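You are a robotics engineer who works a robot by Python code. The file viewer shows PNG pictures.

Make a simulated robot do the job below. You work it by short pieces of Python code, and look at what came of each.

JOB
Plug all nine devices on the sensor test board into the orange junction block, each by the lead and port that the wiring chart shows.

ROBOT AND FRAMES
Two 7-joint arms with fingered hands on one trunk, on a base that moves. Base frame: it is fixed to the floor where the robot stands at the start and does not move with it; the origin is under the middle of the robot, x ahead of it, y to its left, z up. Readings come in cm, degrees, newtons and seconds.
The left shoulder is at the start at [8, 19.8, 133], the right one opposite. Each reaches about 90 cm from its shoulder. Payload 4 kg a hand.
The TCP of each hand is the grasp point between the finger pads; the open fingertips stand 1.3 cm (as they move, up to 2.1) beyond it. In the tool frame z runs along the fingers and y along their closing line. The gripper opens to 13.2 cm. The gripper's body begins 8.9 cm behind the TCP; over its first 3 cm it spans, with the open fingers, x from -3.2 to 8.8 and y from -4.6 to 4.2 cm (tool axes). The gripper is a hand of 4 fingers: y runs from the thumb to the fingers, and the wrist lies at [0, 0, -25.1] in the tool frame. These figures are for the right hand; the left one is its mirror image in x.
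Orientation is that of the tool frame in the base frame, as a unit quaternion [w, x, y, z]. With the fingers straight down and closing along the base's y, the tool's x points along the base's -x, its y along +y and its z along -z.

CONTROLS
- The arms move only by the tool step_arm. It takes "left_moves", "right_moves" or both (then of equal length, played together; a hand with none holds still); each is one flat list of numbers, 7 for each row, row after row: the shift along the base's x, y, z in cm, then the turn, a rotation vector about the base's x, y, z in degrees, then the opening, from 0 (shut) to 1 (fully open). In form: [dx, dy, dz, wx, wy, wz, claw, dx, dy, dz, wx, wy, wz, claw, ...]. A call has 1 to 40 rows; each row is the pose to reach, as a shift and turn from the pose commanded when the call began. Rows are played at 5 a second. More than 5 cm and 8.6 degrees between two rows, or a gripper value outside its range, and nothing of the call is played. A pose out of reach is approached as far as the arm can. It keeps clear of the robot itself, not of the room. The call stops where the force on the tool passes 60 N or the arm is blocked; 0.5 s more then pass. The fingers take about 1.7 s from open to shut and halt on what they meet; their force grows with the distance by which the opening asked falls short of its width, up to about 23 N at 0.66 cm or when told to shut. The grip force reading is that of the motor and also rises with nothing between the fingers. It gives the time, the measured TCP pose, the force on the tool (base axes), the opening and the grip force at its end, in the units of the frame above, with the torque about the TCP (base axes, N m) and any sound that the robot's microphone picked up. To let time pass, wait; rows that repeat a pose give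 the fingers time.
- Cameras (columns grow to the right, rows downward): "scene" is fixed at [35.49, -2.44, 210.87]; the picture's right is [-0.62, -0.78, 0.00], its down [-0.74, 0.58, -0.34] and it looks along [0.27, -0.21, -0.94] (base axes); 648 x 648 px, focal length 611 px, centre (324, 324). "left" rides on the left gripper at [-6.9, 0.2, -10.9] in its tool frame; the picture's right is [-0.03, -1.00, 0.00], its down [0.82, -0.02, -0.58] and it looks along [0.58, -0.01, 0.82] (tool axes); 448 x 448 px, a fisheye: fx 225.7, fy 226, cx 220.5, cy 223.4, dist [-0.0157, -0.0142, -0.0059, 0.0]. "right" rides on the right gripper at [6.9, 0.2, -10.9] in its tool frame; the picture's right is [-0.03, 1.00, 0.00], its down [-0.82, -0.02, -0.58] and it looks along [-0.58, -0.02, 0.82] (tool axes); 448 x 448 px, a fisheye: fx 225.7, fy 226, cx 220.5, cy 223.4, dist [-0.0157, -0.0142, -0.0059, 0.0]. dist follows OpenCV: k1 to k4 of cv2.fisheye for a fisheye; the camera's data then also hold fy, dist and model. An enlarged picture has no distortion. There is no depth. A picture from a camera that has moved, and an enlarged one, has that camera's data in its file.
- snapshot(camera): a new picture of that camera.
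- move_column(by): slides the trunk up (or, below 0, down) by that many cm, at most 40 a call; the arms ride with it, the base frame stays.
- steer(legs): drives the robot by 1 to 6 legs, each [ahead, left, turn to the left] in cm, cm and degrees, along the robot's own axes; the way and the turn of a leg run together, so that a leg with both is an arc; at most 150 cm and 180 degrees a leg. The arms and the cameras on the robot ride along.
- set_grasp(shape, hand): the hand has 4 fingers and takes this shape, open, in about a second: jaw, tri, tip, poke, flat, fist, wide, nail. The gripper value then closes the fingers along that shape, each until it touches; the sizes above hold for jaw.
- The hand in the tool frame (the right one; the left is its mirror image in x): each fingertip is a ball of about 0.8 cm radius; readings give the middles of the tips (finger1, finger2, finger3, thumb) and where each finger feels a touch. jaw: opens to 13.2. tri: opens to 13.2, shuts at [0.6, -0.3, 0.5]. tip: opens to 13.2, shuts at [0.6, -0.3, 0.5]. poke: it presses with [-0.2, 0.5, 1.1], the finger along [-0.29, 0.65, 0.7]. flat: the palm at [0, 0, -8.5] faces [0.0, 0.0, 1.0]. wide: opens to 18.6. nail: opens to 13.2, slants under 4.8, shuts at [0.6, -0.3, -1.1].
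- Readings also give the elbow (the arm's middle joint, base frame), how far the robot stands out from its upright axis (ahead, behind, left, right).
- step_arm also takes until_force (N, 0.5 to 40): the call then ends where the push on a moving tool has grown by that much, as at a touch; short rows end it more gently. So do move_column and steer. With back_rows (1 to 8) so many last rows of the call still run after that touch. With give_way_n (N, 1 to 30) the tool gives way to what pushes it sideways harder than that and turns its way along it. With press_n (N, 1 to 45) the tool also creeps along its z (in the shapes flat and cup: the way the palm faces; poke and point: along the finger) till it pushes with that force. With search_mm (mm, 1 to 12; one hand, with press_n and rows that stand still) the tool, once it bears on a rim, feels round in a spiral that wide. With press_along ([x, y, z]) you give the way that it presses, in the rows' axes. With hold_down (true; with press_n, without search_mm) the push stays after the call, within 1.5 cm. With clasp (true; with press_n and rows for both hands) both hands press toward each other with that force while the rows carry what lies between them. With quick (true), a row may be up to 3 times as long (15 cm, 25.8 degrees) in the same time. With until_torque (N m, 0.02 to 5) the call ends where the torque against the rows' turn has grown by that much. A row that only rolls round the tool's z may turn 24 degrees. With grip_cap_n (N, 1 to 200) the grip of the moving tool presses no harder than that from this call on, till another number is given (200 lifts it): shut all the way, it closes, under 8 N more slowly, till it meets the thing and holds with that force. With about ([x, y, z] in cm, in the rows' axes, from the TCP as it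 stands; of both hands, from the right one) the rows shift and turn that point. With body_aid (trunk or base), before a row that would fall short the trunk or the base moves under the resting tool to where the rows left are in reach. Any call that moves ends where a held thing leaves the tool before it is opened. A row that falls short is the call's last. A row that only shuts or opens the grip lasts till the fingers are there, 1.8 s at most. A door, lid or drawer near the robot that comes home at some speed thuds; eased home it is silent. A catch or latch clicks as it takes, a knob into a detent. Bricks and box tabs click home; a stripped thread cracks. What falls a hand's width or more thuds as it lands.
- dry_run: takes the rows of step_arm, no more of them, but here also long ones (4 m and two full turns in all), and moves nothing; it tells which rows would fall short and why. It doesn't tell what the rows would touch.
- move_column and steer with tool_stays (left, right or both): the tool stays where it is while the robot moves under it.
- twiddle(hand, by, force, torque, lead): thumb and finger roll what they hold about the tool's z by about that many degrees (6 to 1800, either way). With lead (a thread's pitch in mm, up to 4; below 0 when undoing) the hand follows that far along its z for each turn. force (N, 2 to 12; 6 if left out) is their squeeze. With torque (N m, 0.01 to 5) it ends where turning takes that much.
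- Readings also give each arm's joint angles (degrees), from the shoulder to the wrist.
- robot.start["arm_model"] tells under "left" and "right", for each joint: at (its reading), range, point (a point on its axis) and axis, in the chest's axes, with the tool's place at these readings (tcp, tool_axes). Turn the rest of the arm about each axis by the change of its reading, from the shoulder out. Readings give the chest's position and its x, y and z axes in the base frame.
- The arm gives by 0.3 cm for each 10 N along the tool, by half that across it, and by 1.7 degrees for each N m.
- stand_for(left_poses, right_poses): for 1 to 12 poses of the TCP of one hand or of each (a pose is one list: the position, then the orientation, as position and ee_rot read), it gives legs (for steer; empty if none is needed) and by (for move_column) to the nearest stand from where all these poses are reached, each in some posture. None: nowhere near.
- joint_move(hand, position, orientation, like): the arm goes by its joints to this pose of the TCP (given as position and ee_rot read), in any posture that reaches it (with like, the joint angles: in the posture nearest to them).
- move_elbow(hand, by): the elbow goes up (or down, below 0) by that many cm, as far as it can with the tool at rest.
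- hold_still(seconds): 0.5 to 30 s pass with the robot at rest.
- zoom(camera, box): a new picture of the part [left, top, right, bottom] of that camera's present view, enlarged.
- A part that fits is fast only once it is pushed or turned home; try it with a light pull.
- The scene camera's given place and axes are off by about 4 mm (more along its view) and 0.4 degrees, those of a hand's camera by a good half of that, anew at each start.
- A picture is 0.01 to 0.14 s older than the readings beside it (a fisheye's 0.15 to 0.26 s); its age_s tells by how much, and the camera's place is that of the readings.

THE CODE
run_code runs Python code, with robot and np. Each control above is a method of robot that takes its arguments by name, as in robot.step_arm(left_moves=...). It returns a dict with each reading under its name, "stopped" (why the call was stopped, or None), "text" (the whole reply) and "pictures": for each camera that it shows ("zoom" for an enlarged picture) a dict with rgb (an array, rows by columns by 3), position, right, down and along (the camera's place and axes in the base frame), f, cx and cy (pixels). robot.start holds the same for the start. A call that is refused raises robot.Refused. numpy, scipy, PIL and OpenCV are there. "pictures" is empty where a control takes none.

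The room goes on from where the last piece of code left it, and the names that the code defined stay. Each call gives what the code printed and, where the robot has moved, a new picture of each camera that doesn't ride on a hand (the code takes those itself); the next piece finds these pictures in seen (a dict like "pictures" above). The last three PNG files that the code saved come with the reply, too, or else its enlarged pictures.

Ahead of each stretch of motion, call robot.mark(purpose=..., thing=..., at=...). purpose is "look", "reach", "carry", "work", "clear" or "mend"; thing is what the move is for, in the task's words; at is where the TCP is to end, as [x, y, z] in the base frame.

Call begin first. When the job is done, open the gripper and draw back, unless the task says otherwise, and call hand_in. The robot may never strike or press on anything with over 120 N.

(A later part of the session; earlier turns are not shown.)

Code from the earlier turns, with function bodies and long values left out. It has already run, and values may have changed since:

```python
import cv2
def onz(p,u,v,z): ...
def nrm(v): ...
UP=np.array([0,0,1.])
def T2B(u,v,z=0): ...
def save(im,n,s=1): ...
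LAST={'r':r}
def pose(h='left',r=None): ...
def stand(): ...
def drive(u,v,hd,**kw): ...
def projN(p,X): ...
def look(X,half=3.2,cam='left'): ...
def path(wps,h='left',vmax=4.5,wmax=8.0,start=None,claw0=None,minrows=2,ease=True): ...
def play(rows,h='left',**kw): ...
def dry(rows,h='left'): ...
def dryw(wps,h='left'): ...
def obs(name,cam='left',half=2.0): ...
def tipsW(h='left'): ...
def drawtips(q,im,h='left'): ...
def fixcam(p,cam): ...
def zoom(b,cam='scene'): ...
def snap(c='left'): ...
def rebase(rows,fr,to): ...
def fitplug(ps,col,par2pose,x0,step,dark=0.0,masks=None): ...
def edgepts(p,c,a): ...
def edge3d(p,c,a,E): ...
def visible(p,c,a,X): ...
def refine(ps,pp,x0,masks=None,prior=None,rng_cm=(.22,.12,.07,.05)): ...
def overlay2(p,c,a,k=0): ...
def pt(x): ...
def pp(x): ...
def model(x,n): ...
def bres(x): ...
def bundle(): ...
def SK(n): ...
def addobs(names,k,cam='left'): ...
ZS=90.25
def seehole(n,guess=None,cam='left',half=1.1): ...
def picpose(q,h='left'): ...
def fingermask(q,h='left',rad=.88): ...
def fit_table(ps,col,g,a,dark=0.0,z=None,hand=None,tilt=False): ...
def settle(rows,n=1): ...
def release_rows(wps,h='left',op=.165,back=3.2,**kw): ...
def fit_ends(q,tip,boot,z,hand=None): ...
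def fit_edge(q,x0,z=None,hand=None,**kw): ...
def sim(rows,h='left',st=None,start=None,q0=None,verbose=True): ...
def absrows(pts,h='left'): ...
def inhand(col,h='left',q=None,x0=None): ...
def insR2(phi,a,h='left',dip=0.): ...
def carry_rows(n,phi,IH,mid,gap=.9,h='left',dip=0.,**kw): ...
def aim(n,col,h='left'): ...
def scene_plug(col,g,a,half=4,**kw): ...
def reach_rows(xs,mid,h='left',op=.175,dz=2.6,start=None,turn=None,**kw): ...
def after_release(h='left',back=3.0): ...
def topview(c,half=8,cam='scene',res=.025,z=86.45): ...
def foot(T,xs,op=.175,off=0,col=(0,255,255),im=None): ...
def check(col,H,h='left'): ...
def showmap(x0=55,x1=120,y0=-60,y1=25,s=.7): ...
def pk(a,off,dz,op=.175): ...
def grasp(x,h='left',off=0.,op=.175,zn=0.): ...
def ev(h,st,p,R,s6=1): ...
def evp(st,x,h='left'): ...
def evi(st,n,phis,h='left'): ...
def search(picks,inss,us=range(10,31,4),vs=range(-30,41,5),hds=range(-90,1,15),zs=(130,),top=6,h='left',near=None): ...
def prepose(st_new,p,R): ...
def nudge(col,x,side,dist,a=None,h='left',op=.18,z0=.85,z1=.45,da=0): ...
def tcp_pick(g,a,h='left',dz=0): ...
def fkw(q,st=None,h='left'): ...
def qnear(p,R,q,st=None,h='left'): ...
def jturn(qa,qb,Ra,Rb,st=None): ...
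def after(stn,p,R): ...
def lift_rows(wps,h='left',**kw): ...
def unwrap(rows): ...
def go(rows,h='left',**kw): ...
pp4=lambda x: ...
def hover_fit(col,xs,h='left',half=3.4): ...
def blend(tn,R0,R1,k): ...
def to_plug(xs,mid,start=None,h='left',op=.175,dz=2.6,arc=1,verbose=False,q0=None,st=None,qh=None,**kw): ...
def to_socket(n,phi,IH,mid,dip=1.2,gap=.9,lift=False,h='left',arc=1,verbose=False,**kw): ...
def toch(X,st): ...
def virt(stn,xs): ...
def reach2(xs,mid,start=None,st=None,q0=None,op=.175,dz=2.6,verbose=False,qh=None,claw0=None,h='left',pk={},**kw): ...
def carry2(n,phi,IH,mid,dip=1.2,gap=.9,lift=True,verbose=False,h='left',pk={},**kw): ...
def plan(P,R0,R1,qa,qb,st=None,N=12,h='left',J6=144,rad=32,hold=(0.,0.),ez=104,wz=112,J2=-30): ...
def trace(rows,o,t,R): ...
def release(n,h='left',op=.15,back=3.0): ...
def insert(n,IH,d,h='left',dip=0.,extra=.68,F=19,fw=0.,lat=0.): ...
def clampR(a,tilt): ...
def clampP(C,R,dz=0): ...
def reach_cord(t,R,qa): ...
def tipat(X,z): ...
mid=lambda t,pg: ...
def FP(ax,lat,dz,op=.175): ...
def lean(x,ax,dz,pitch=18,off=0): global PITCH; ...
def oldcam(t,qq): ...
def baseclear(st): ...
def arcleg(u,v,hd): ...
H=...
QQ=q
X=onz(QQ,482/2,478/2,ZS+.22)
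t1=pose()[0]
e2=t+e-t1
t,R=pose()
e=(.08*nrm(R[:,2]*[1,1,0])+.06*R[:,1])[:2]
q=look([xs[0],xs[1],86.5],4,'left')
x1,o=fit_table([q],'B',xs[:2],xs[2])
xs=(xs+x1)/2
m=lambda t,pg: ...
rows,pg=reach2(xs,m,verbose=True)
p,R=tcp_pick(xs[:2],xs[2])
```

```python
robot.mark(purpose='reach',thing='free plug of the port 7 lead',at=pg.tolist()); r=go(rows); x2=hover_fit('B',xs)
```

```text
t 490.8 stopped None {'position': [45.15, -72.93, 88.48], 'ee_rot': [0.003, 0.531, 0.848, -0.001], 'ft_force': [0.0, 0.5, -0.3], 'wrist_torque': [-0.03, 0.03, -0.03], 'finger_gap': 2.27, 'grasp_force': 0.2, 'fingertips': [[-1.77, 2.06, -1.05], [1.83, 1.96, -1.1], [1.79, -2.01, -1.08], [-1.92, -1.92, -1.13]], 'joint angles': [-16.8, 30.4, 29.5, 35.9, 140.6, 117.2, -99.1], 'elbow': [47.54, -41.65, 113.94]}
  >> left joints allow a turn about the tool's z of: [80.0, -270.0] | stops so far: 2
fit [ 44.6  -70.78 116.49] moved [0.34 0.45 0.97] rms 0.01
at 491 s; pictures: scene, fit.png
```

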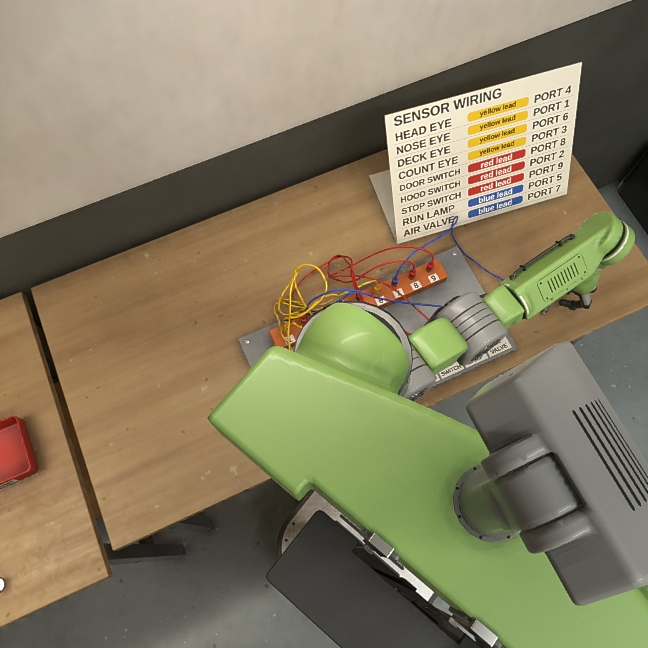

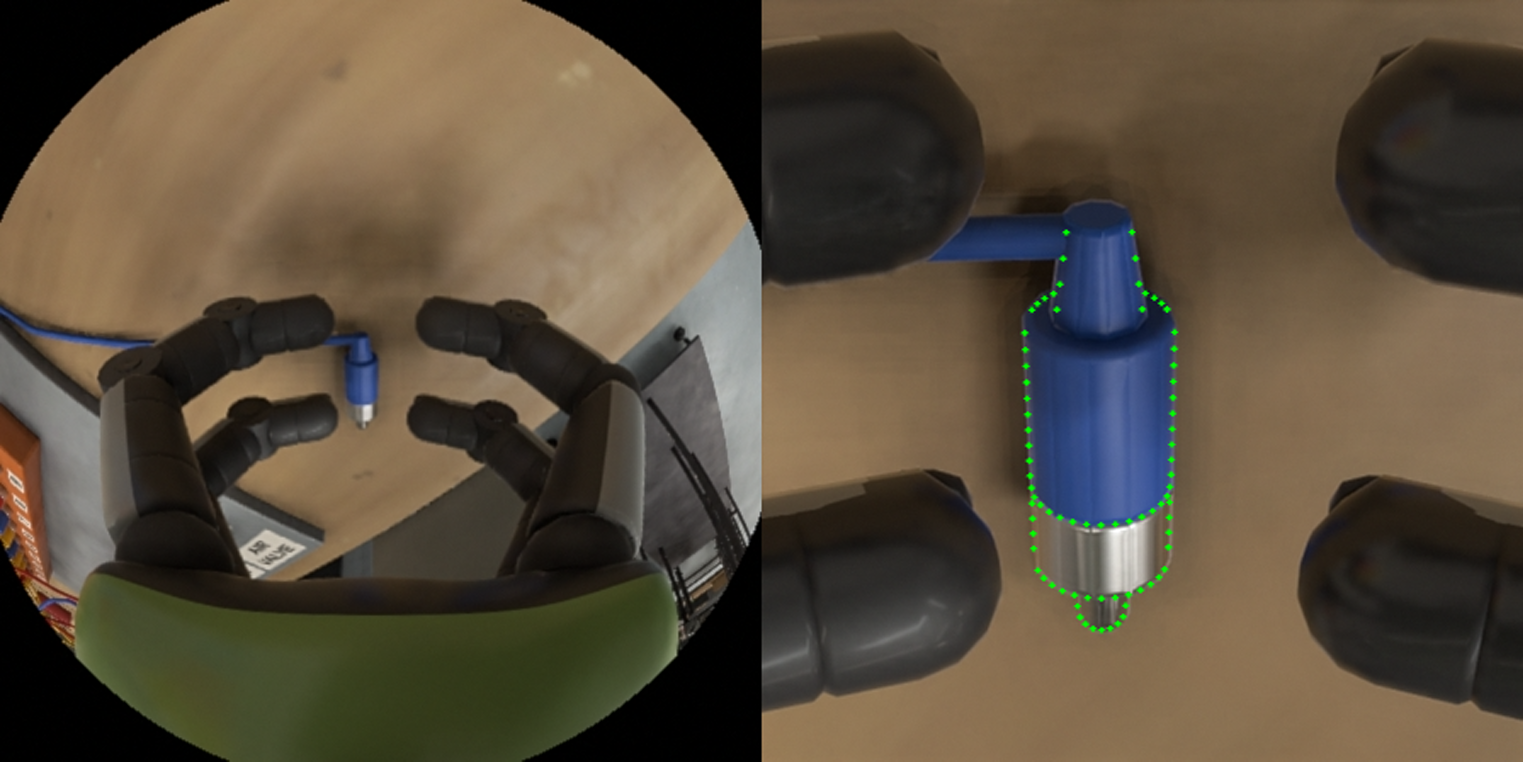

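```python
robot.mark(purpose='reach',thing='free plug of the port 7 lead',at=tcp_pick(x2[:2],x2[2])[0].tolist())
grasp(x2)
IH=inhand('B'); print(IH['x'].round(2),IH['zg'],IH['rms'],IH['a'].round(3))
save(np.hstack([snap('left')['rgb'],IH['im']]),'fit',1.5)
m=lambda t,p:[t+T2B(0,1.5,8),(t+p)/2+T2B(0,0,8.5),p+T2B(-.1,-1.2,2.8)]
rows,p2=carry2('D9',1,IH,m,dip=0,verbose=True); r=dry(unwrap(rows))
```

```text
t 492.1 stopped None {'position': [45.57, -72.57, 85.77], 'ee_rot': [0.001, 0.528, 0.849, -0.002], 'ft_force': [-0.1, 0.2, 0.9], 'wrist_torque': [0.01, -0.01, 0.02], 'finger_gap': 2.27, 'grasp_force': 0.0, 'fingertips': [[-1.77, 2.06, -1.05], [1.83, 1.96, -1.1], [1.85, -1.92, -1.15], [-1.92, -1.92, -1.13]], 'joint angles': [-16.5, 31.0, 25.6, 35.6, 143.3, 112.1, -96.3], 'elbow': [47.39, -41.53, 113.62]}
  >> left joints allow a turn about the tool's z of: [80.0, -270.0] | stops so far: 2
t 494.3 stopped None {'position': [45.48, -72.68, 85.59], 'ee_rot': [0.002, 0.528, 0.849, -0.002], 'ft_force': [1.4, -0.7, 1.7], 'mean force': [0.17, 0.3, 1.89], 'wrist_torque': [-0.04, 0.02, 0.0], 'finger_gap': 0.39, 'grasp_force': 4.9, 'fingertips': [[-1.81, 0.39, -1.22], [1.73, 1.34, -1.13], [1.75, -1.33, -1.17], [-1.89, -0.76, -1.03]], 'touch': [None, [1.79, 0.87, -0.91], [1.82, -0.69, -1.06], None], 'joint angles': [-16.5, 30.9, 25.5, 35.7, 143.3, 111.9, -96.2], 'elbow': [47.74, -41.52, 113.44]}
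  >> left joints allow a turn about the tool's z of: [80.0, -270.0] | stops so far: 2
[ 2.3  -0.   -1.    0.2   0.23] 0.2689284407060667 0.004960396734621195 [ 1.     0.004 -0.017]
sim n 19 wrist radius min 41.6 dist 52.0 60.3 margin 21.0 step 9.1 J2min -1.0 J6 113.0 141.0 end [-45.   2.  28.  51.  39. 141. -45.]
[ 61.5 -59.7] 86.2 low [ 60. -58.] 86.0 wrist [ 61. -60.] 111.0 r 56.0 [-16.  33.  21.  38. 143. 113. -97.]
[ 61.5 -59.7] 87.0 low [ 60. -58.] 87.0 wrist [ 61. -60.] 112.0 r 56.0 [-16.  33.  21.  39. 142. 115. -98.]
[ 61.5 -59.7] 88.2 low [ 60. -58.] 88.0 wrist [ 61. -60.] 113.0 r 56.0 [-16.  32.  24.  39. 141. 117. -99.]
[ 61.5 -59.4] 90.1 low [ 60. -58.] 90.0 wrist [ 60. -59.] 115.0 r 55.0 [-18.  29.  30.  39. 135. 121. -98.]
[ 61.5 -59. ] 91.7 low [ 60. -58.] 91.0 wrist [ 57. -58.] 116.0 r 54.0 [-21.  25.  35.  42. 127. 123. -94.]
[ 61.5 -58.4] 93.1 low [ 60. -57.] 93.0 wrist [ 54. -58.] 117.0 r 53.0 [-24.  21.  40.  42. 119. 124. -90.]
[ 61.6 -57.7] 94.4 low [ 58. -55.] 94.0 wrist [ 51. -57.] 117.0 r 52.0 [-27.  18.  42.  44. 111. 126. -86.]
[ 61.7 -56.8] 95.8 low [ 58. -54.] 95.0 wrist [ 49. -56.] 117.0 r 51.0 [-30.  16.  42.  48. 102. 129. -84.]
[ 61.9 -55.7] 97.2 low [ 58. -54.] 95.0 wrist [ 47. -54.] 117.0 r 50.0 [-32.  12.  45.  49.  94. 130. -80.]
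[ 62.1 -54.4] 98.3 low [ 59. -53.] 96.0 wrist [ 45. -53.] 116.0 r 49.0 [-35.  10.  45.  51.  85. 132. -78.]
[ 62.4 -53. ] 99.1 low [ 59. -51.] 96.0 wrist [ 43. -52.] 115.0 r 48.0 [-37.   7.  46.  52.  77. 133. -74.]
[ 62.6 -51.5] 99.4 low [ 60. -50.] 96.0 wrist [ 41. -51.] 112.0 r 47.0 [-39.   5.  46.  51.  70. 134. -69.]
[ 62.9 -49.8] 99.4 low [ 60. -49.] 96.0 wrist [ 40. -49.] 110.0 r 46.0 [-41.   3.  44.  52.  62. 135. -65.]
[ 63.2 -47.9] 99.3 low [ 61. -47.] 95.0 wrist [ 39. -48.] 107.0 r 45.0 [-43.   2.  40.  54.  55. 137. -61.]
[ 63.5 -46.1] 99.2 low [ 62. -46.] 95.0 wrist [ 39. -46.] 104.0 r 44.0 [-44.  -1.  40.  52.  48. 139. -56.]
[ 63.6 -44.8] 98.8 low [ 62. -45.] 94.0 wrist [ 39. -45.] 100.0 r 43.0 [-44.  -1.  35.  52.  41. 140. -51.]
[ 63.7 -43.9] 97.5 low [ 63. -44.] 93.0 wrist [ 39. -44.] 97.0 r 42.0 [-45.   0.  32.  50.  38. 141. -46.]
[ 63.7 -43.6] 96.2 low [ 63. -44.] 92.0 wrist [ 39. -44.] 96.0 r 42.0 [-45.   2.  28.  51.  39. 141. -45.]
[ 63.7 -43.6] 96.2 low [ 63. -44.] 92.0 wrist [ 39. -44.] 96.0 r 42.0 [-45.   2.  28.  51.  39. 141. -45.]
dry 19 every row is in reach
left fingertips at the last pose, as now bent (base frame): [[50.4, -57.0, 98.0], [50.6, -56.1, 94.4], [50.1, -58.6, 94.4], [50.3, -58.1, 98.1]]
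at 494 s; pictures: scene, fit.png
```

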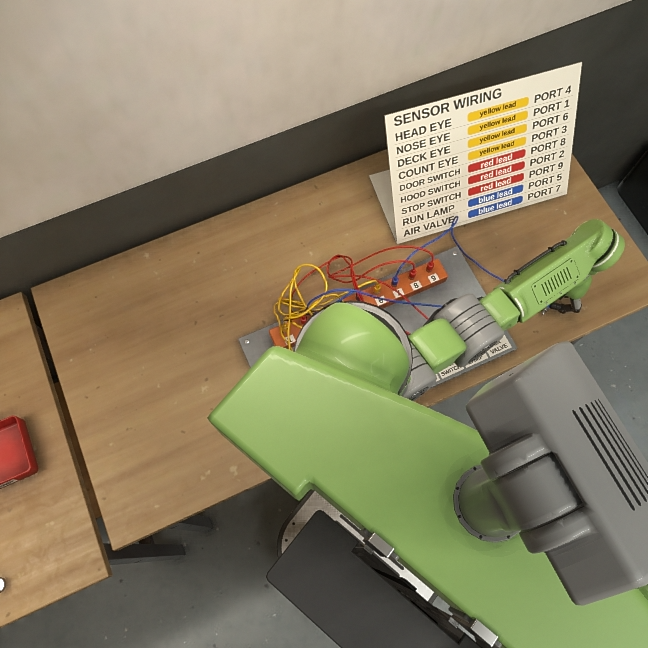

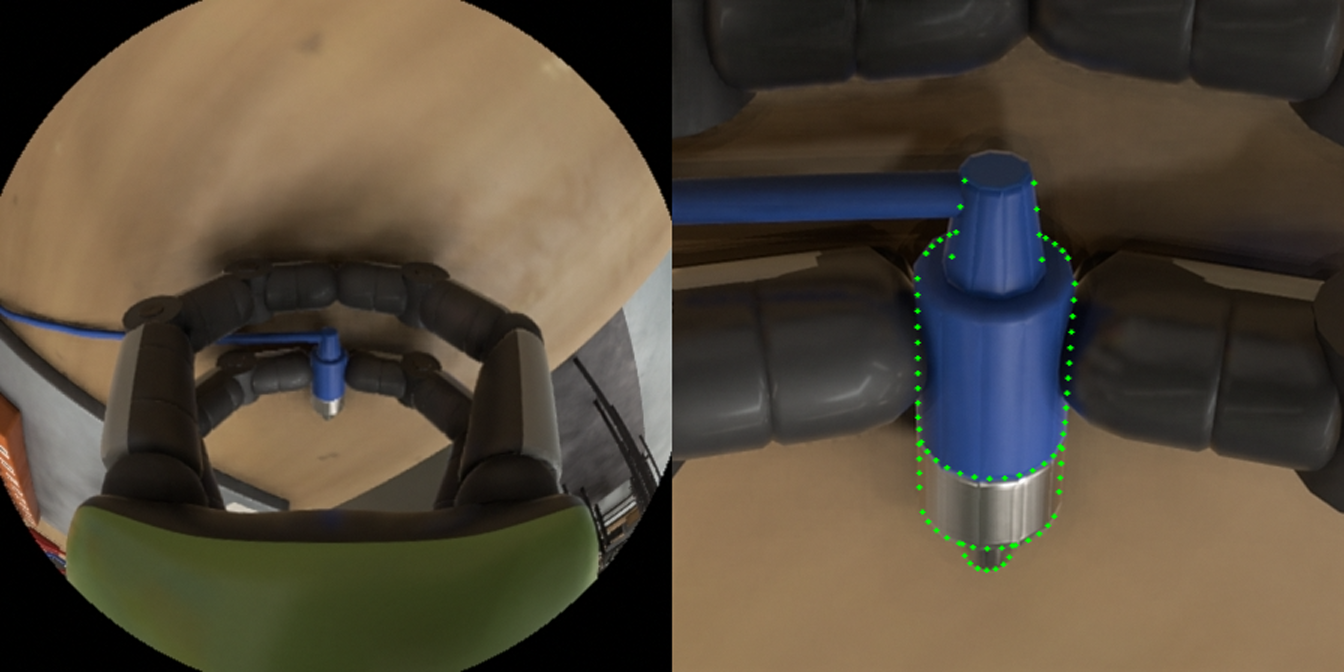

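```python
robot.mark(purpose='carry',thing='port 7 lead to AIR VALVE',at=p2.tolist())
r=go(rows)
if not r['stopped']: IH,H,d=aim('D9','B')
```

```text
t 495.2 stopped stopped in row 3 (left hand): the held thing left the tool; the commanded pose is now the measured one {'position': [45.52, -72.74, 86.07], 'ee_rot': [0.002, 0.528, 0.849, -0.001], 'ft_force': [0.1, -0.7, 0.0], 'wrist_torque': [0.02, 0.02, -0.02], 'finger_gap': 0.34, 'grasp_force': 4.9, 'fingertips': [[-1.73, 0.35, -1.05], [1.73, 1.34, -1.13], [1.75, -1.33, -1.17], [-1.89, -0.76, -1.03]], 'touch': [None, [1.85, 0.72, -1.22], [1.8, -0.67, -1.19], None], 'joint angles': [-16.5, 30.7, 26.2, 35.8, 142.8, 112.9, -96.6], 'elbow': [47.63, -41.52, 113.42]}
  >> left joints allow a turn about the tool's z of: [80.0, -270.0] | stops so far: 2 | stopped in row 3 (left hand): the held thing left the tool; the commanded pose is now the measured one
at 495 s; pictures: scene
```

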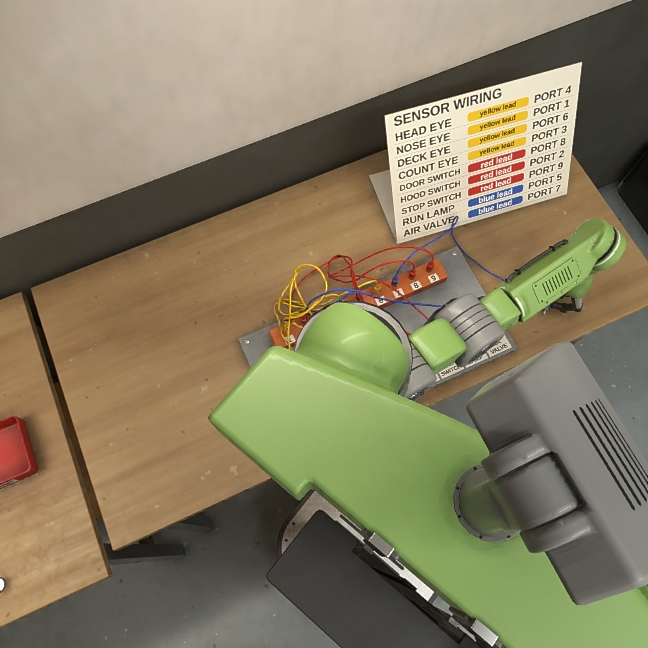

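```python
IH=inhand('B'); print(IH['x'].round(2),IH['zg'],IH['rms'],IH['a'].round(3),IH['tipW'].round(2))
save(np.hstack([snap('left')['rgb'],IH['im']]),'fit',1.5)
```

```text
[ 2.31 -0.   -0.7   0.12  0.23] 0.2689284407060667 0.004292146857965295 [ 1.     0.002 -0.012] [ 43.21 -68.21  86.9 ]
at 495 s; pictures: fit.png
```

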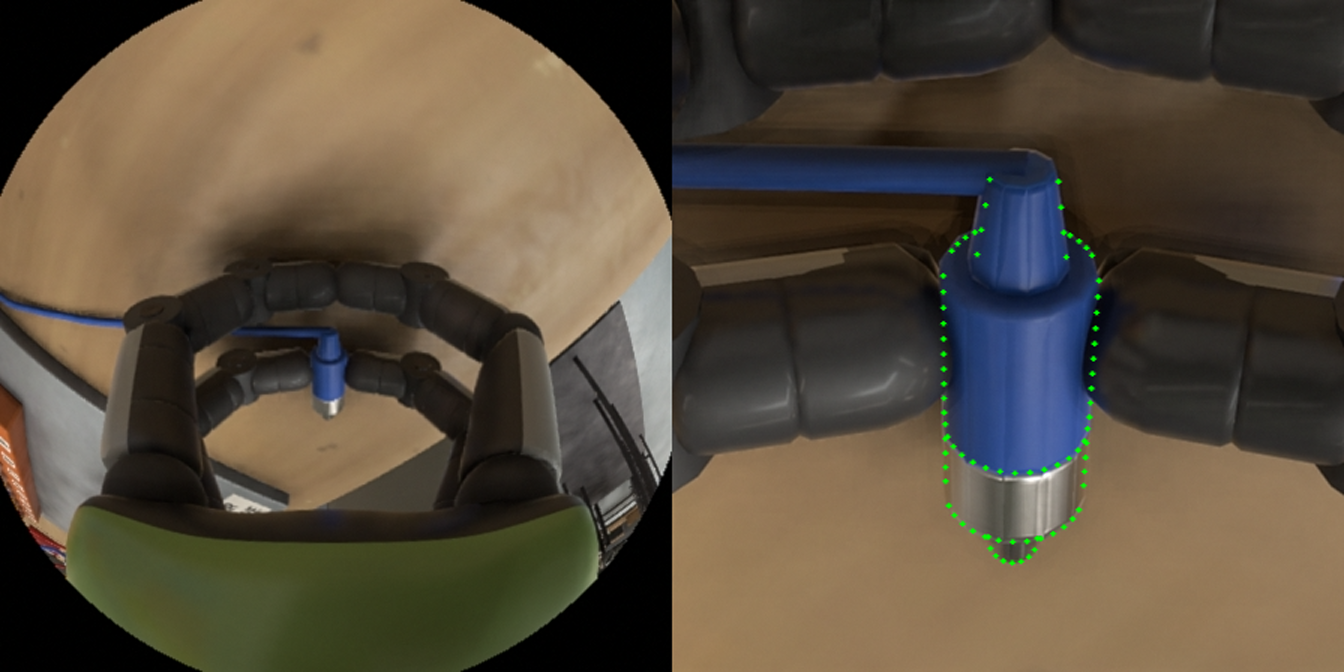

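```python
rows,p2=carry2('D9',1,IH,m,dip=0); r=dry(unwrap(rows))
robot.mark(purpose='carry',thing='port 7 lead to AIR VALVE',at=p2.tolist())
r=go(rows)
if not r['stopped']: IH,H,d=aim('D9','B')
```

```text
sim n 19 wrist radius min 41.6 dist 52.0 60.2 margin 21.1 step 8.8 J2min -4.0 J6 113.0 141.0 end [-45.  -1.  38.  41.  40. 141. -41.]
dry 19 every row is in reach
left fingertips at the last pose, as now bent (base frame): [[50.5, -56.9, 98.1], [50.6, -56.0, 94.5], [50.0, -58.6, 94.5], [50.2, -58.1, 98.2]]
t 499.4 stopped None {'position': [51.4, -57.62, 96.41], 'ee_rot': [0.701, 0.078, 0.704, -0.083], 'ft_force': [-0.8, 0.0, -0.3], 'wrist_torque': [0.0, 0.02, 0.0], 'finger_gap': 0.34, 'grasp_force': 5.5, 'fingertips': [[-1.73, 0.35, -1.05], [1.73, 1.34, -1.13], [1.75, -1.33, -1.17], [-1.89, -0.76, -1.03]], 'touch': [None, [1.84, 0.75, -1.24], [1.73, -0.68, -1.16], None], 'joint angles': [-45.4, -3.2, 39.4, 42.6, 39.4, 141.1, -42.3], 'elbow': [42.78, -27.17, 106.01]}
  >> left joints allow a turn about the tool's z of: [140.0, -220.0] | stops so far: 2
inhand [ 2.29  0.01 -1.03 -0.64  0.23] zg 0.27 rms 0.006 tilt [-0.022 -0.013 -1.   ] hole-model [-0.11  0.3   0.04] 0.77 d [-0.16  0.34 -1.17]
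at 499 s; pictures: scene, fit.png
```

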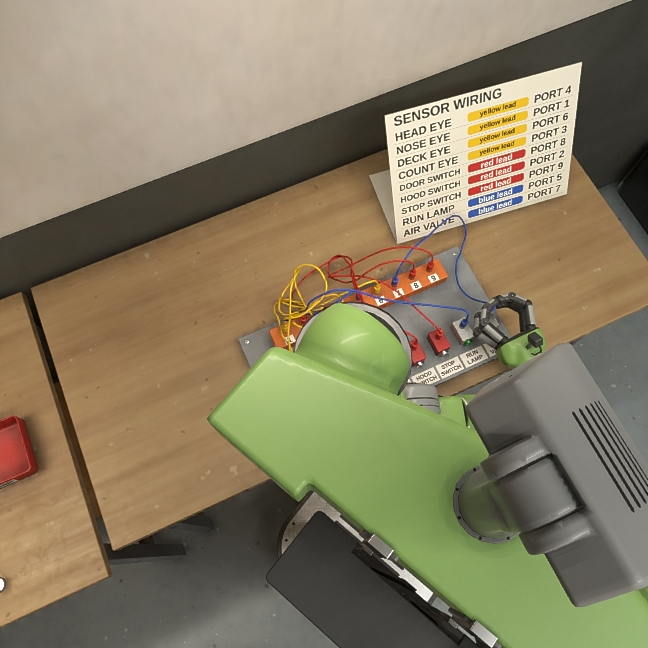

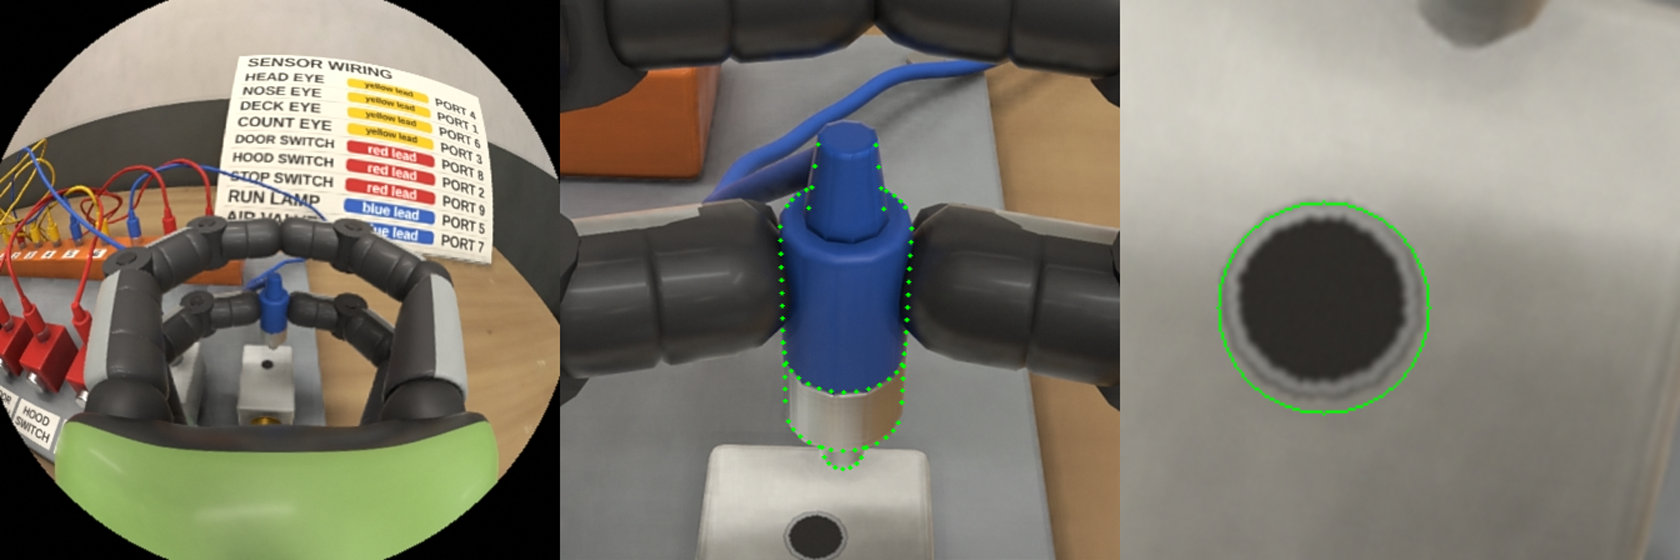

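```python
d2=d+.1*nrm(pose()[1][:,2]*[1,1,0])
ok=insert('D9',IH,d2,dip=0,fw=.15,lat=.06); print(ok); I=check('B',H)
```

```text
t 501.8 stopped stopped in row 9 (left hand): the force on the tool changed by as much as was asked; the commanded pose now lies on the row's line, as far along as the tool got {'position': [51.28, -57.36, 94.65], 'ee_rot': [0.705, 0.084, 0.7, -0.075], 'ft_force': [0.0, -0.4, -0.6], 'wrist_torque': [-0.05, -0.02, 0.03], 'finger_gap': 0.3, 'grasp_force': 9.8, 'fingertips': [[-1.79, 0.39, -1.18], [1.77, 1.17, -1.17], [1.79, -1.2, -1.17], [-1.96, -0.65, -1.21]], 'touch': [None, [1.86, 0.66, -1.2], [1.99, -0.71, -1.17], None], 'joint angles': [-45.8, -0.9, 36.4, 39.8, 39.7, 141.8, -40.6], 'elbow': [42.53, -27.57, 105.82]}
  >> left joints allow a turn about the tool's z of: [140.0, -220.0] | stops so far: 2 | stopped in row 9 (left hand): the force on the tool changed by as much as was asked; the commanded pose now lies on the row's line, as far along as the tool got
depth 0.59
shift [0.16 0.02]
t 503.7 stopped None {'position': [51.27, -57.28, 93.91], 'ee_rot': [0.706, 0.085, 0.699, -0.076], 'ft_force': [0.3, -0.2, 12.6], 'wrist_torque': [0.04, 0.14, -0.03], 'finger_gap': 0.26, 'grasp_force': 21.7, 'fingertips': [[-1.79, 0.39, -1.18], [1.77, 1.17, -1.17], [1.79, -1.2, -1.17], [-1.74, -0.59, -1.22]], 'touch': [None, [1.74, 0.67, -1.19], [1.8, -0.67, -1.17], None], 'joint angles': [-45.6, 0.3, 34.7, 39.0, 40.8, 140.8, -38.4], 'elbow': [42.51, -27.97, 105.62]}
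  >> left joints allow a turn about the tool's z of: [150.0, -210.0] | heard: snap | stops so far: 2
depth 1.33
True
after [ 2.69 -0.02  5.6   0.27  0.52] tip-hole [ 0.98 -0.22 -1.66] [ 0.108 -0.008 -0.994]
at 504 s; pictures: scene, fit.png
```

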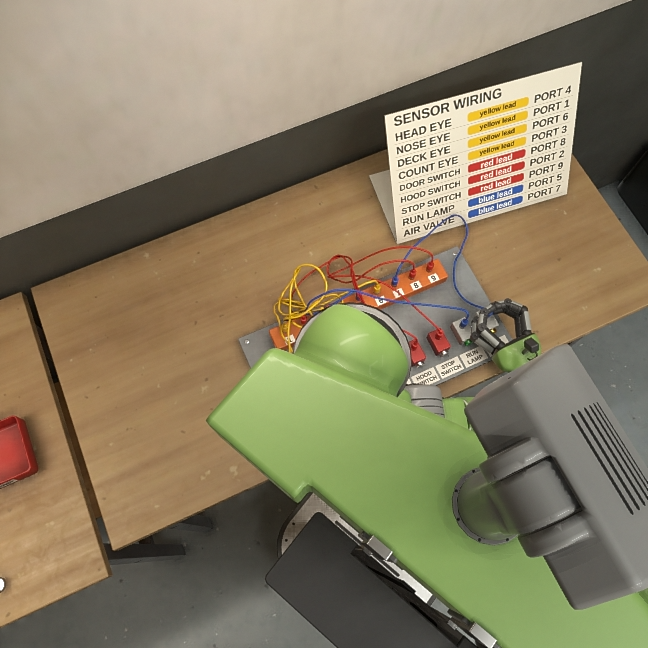

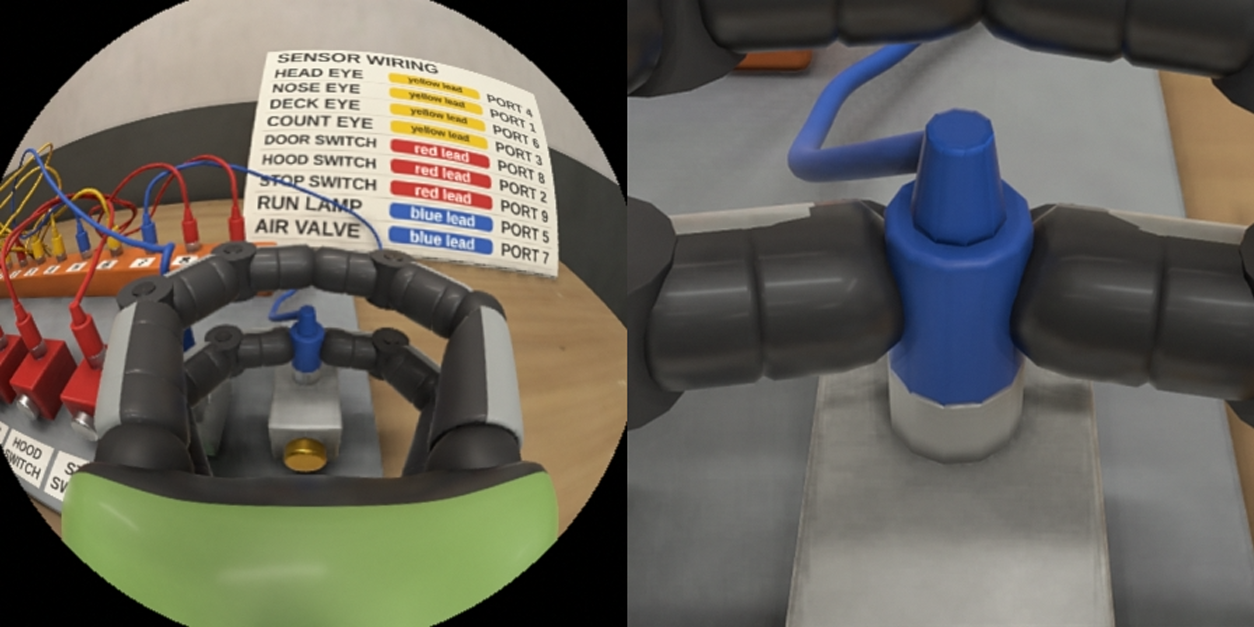

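```python
t,R=pose(); z=nrm(R[:,2]*[1,1,0]); up=np.array([0,0,.17])
robot.mark(purpose='clear',thing='plug in AIR VALVE',at=(t-10*z+[0,0,4]).tolist())
rows=[[*up,0,0,0,.15],[*(up-z*.5),0,0,0,.15],[*(up-z*1.6+[0,0,.2]),0,0,0,.15],[*(up-z*3.4+[0,0,1.0]),0,0,0,.17],[*(-z*5.8+[0,0,2.3]),0,0,0,.35],[*(-z*7.8+[0,0,3.3]),0,0,0,.65],[*(-z*8.6+[0,0,3.7]),0,0,0,1]]
sim(np.array(rows)); r=dry(rows)
if 'every row' in r['text']:
    r=play(rows)
    save(snap('left')['rgb'],'lf',1.5)
```

```text
sim n 7 wrist radius min 41.4 dist 57.6 58.0 margin 0.4 step 13.4 J2min 1.0 J6 141.0 164.0 end [-56.   6.  56.   5.  29. 163. -49.]
dry 7 every row is in reach
left fingertips at the last pose, as now bent (base frame): [[42.0, -54.7, 99.0], [42.2, -53.9, 95.4], [41.7, -56.2, 95.4], [41.8, -55.6, 99.0]]
t 505.6 stopped None {'position': [43.1, -55.26, 97.18], 'ee_rot': [0.706, 0.087, 0.699, -0.075], 'ft_force': [-0.2, 0.0, 0.3], 'wrist_torque': [0.05, 0.0, 0.02], 'finger_gap': 5.92, 'grasp_force': 0.0, 'fingertips': [[-1.76, 4.08, 0.06], [1.76, 4.12, 0.17], [1.8, -4.27, 0.18], [-1.83, -4.12, 0.09]], 'joint angles': [-56.1, 5.8, 49.5, 12.8, 26.7, 165.0, -51.2], 'elbow': [37.23, -30.15, 111.47]}
  >> left joints allow a turn about the tool's z of: [120.0, -220.0] | stops so far: 2
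at 506 s; pictures: scene, lf.png
```

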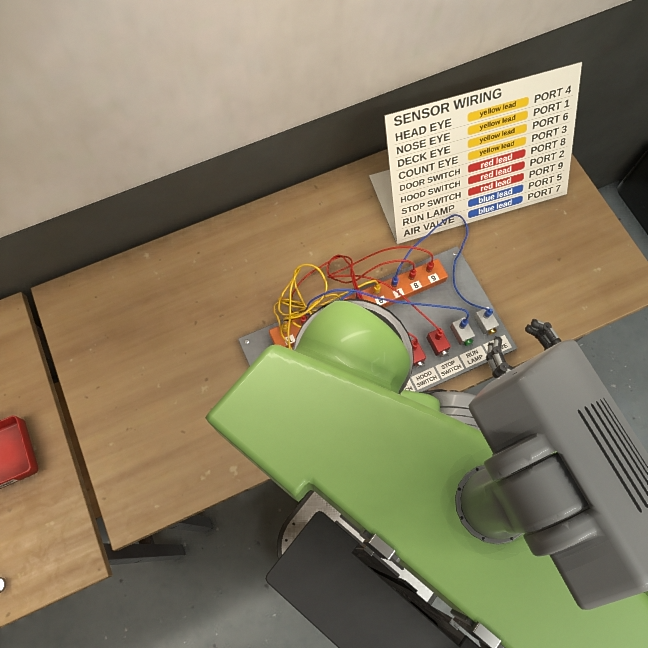

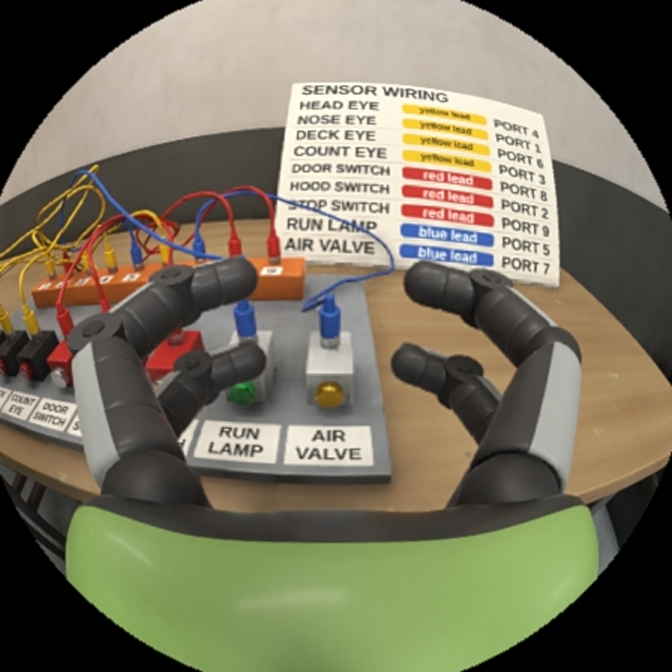

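```python
C_=(14,9,stand()[2],134); print(baseclear(C_))
robot.mark(purpose='clear',thing='sensor test board',at=after(C_,*pose())[0].tolist())
drive(*C_[:3])
showmap(38,95,-72,-5,.8); save(snap('left')['rgb'],'lf',2)
```

```text
24.02116279129966
t 508.0 stopped None {'position': [30.31, -36.4, 97.24], 'ee_rot': [0.706, 0.085, 0.699, -0.074], 'ft_force': [0.1, -0.1, -0.1], 'wrist_torque': [0.0, 0.0, 0.02], 'finger_gap': 13.11, 'grasp_force': 0.1, 'fingertips': [[-1.81, 7.45, 0.67], [1.8, 7.42, 0.66], [1.8, -7.53, 0.64], [-1.91, -7.43, 0.49]], 'joint angles': [-56.0, 6.0, 49.3, 12.8, 26.8, 165.0, -51.3], 'elbow': [24.32, -10.78, 111.77]}
  >> stops so far: 2
stand [ 14.1   8.7 -77.4 135.2] [51.8, 27.5, 29.0, 47.6]
at 508 s; pictures: scene, map.png, lf.png
```

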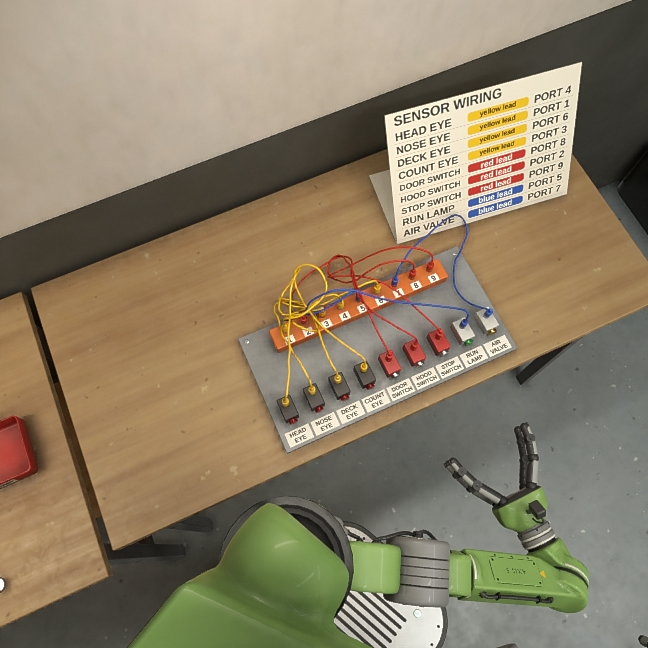

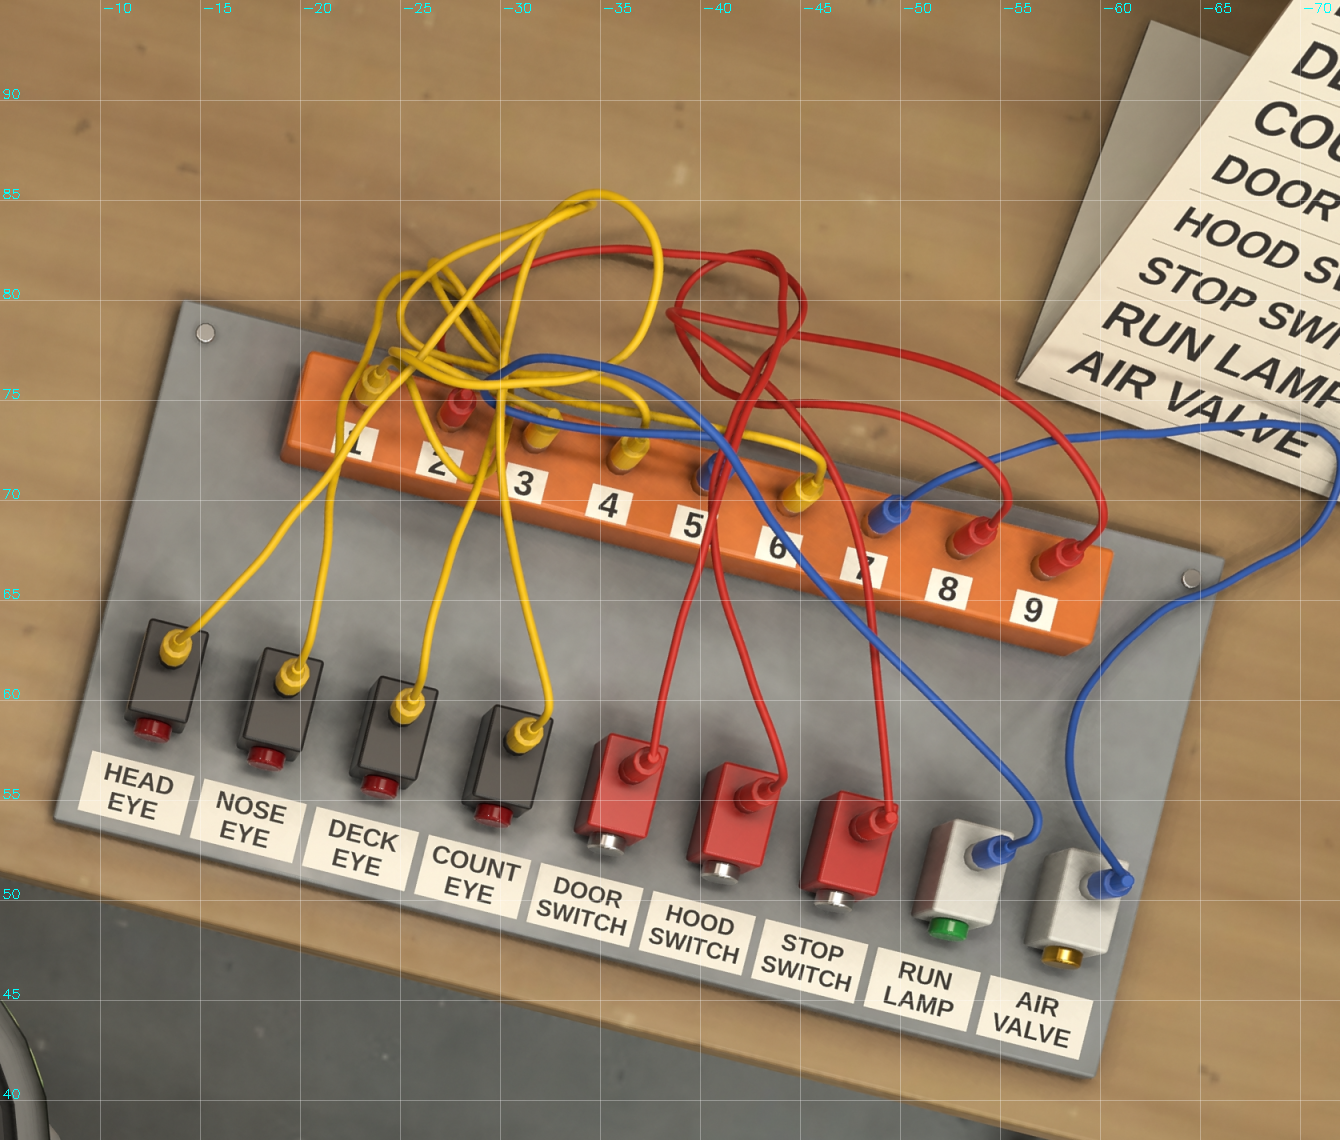

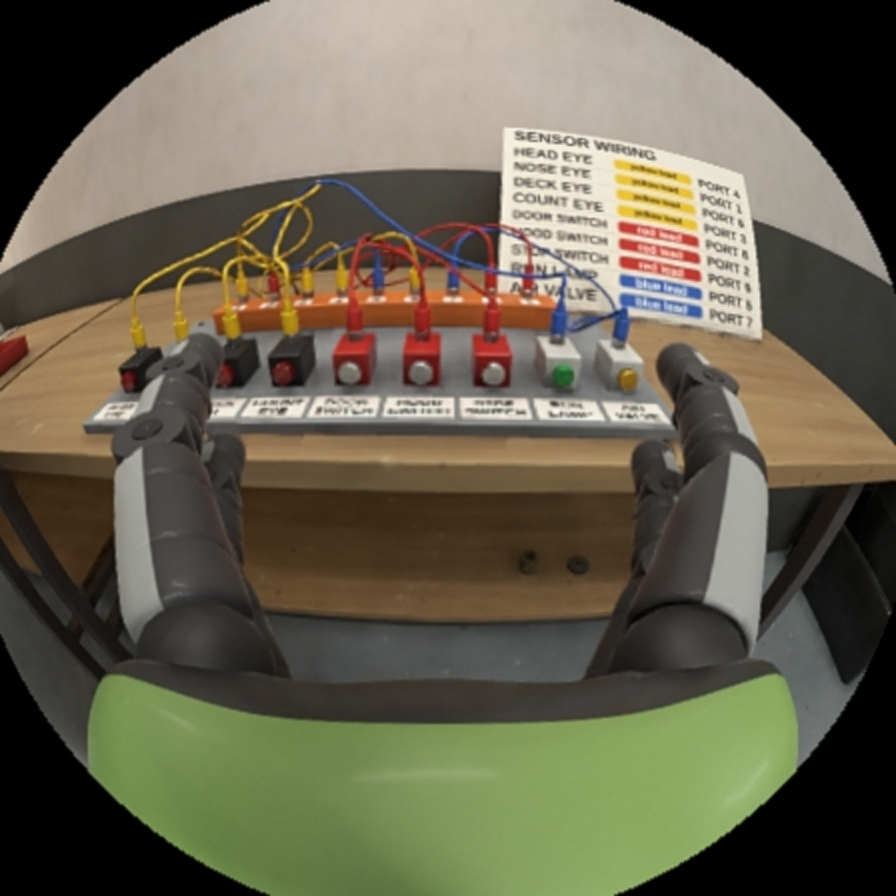

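```python
for nm,fn in(('D','z'),('P','z2')):
    ims=[]
    for i in (2,5,8):
        q=look(SK(nm+str(i))+[0,0,1.5],8.5 if nm=='D' else 7.5,'left'); ims.append(cv2.resize(q['rgb'],(660,660),interpolation=cv2.INTER_CUBIC)[130:530])
    save(np.hstack(ims),fn)
save(zoom([378,55,590,250])['rgb'],'c',1.4)
```

```text
at 508 s; pictures: z.png, z2.png, c.png
```

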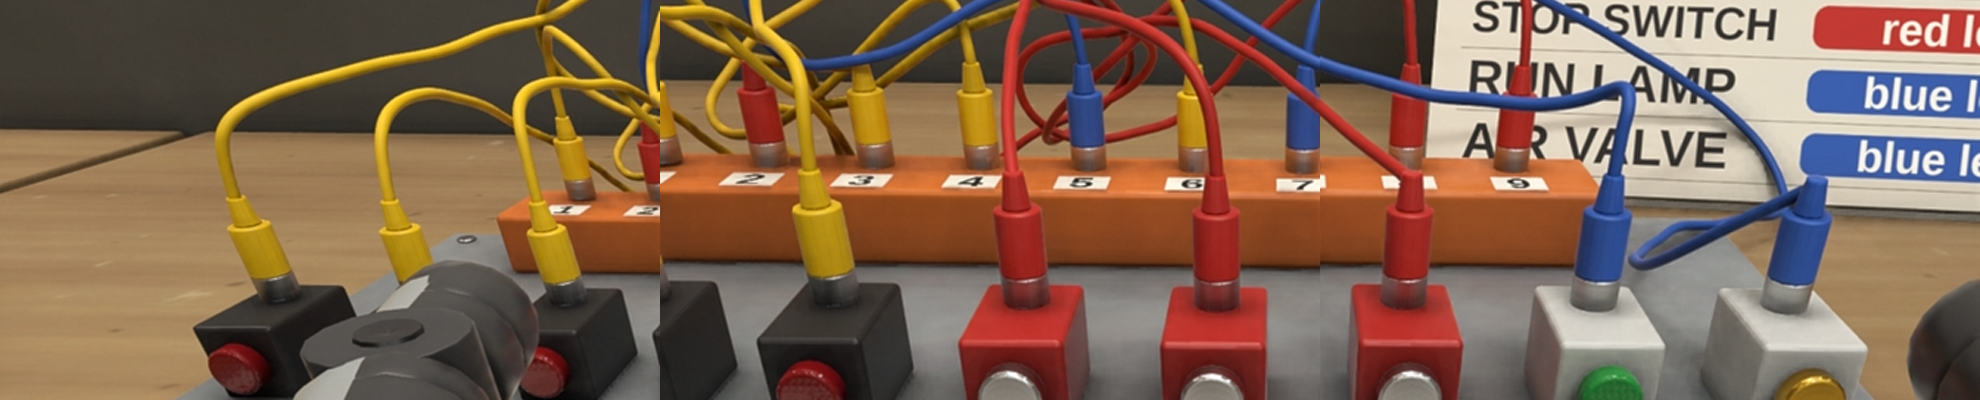

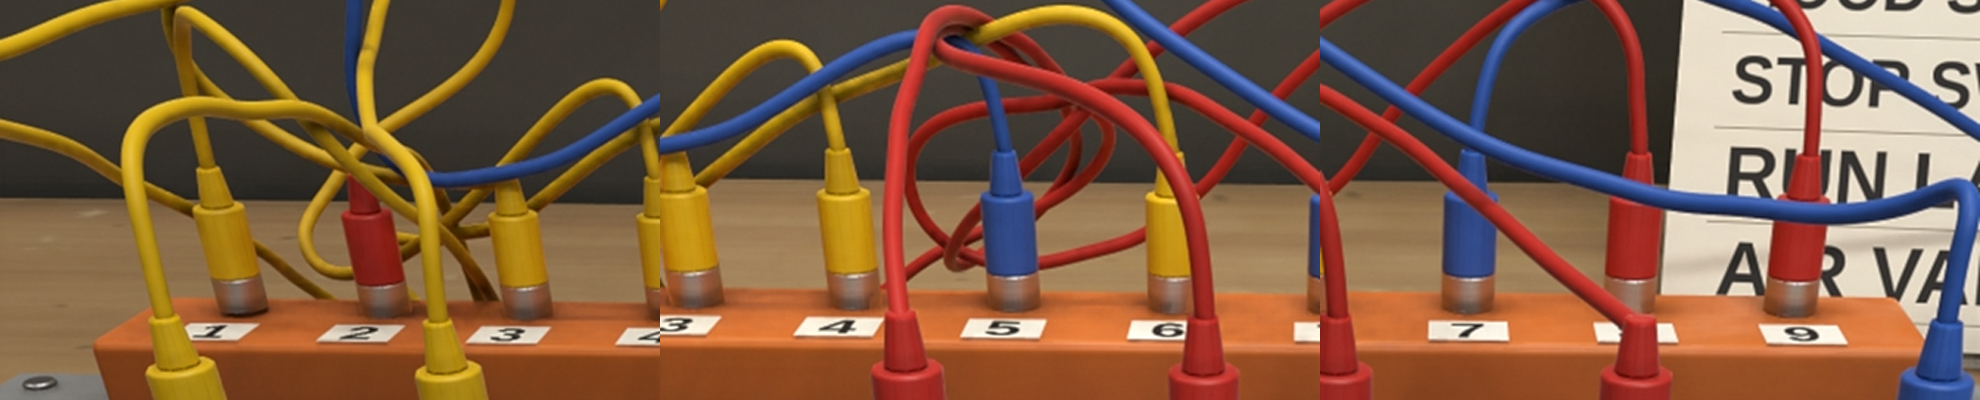

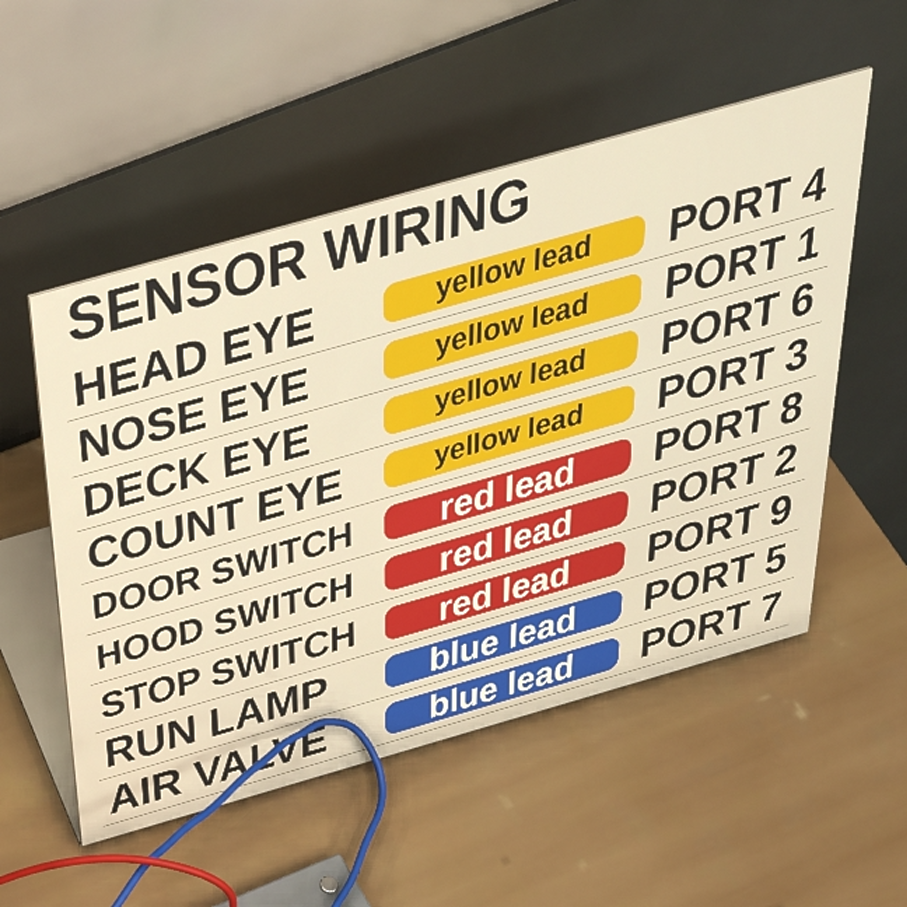

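```python
cols=dict(P1='Y',P2='R',P3='Y',P4='Y',P5='B',P6='Y',P7='B',P8='R',P9='R',D1='Y',D2='Y',D3='Y',D4='Y',D5='R',D6='R',D7='R',D8='B',D9='B')
tiles=[]; cam=snap('left')['position']
for n,c_ in cols.items():
    S=SK(n).copy(); S[2]=ZS; q=look(S+[0,0,1.5],2.6,'left')
    w=nrm((S-cam)*[1,1,0]); sdir=np.array([w[1],-w[0],0]); res_=.02
    a=np.arange(-60,61)*res_; z=ZS+np.arange(230,-40,-1)*res_
    Pn=S[None,None,:]*[1,1,0]-.7*w+a[None,:,None]*sdir+z[:,None,None]*UP
    uv=projN(q,Pn).astype(np.float32); im=cv2.remap(q['rgb'],uv[...,0],uv[...,1],cv2.INTER_CUBIC)
    for zz in(0,1,3): 
        y=int(230-zz/res_); im[y,:14]=(0,255,0); im[y,-14:]=(0,255,0)
    cv2.putText(im,n,(2,14),0,.5,(255,255,255),1); tiles.append(im)
save(np.vstack([np.hstack(tiles[:9]),np.hstack(tiles[9:])]),'z',1.7)
ims=[cv2.resize(look(SK(n)+[0,0,.3],1.6,'scene')['rgb'],(500,500)) for n in('P1','P2','D2')]; save(np.hstack(ims),'z2')
```

```text
at 508 s; pictures: z.png, z2.png
```

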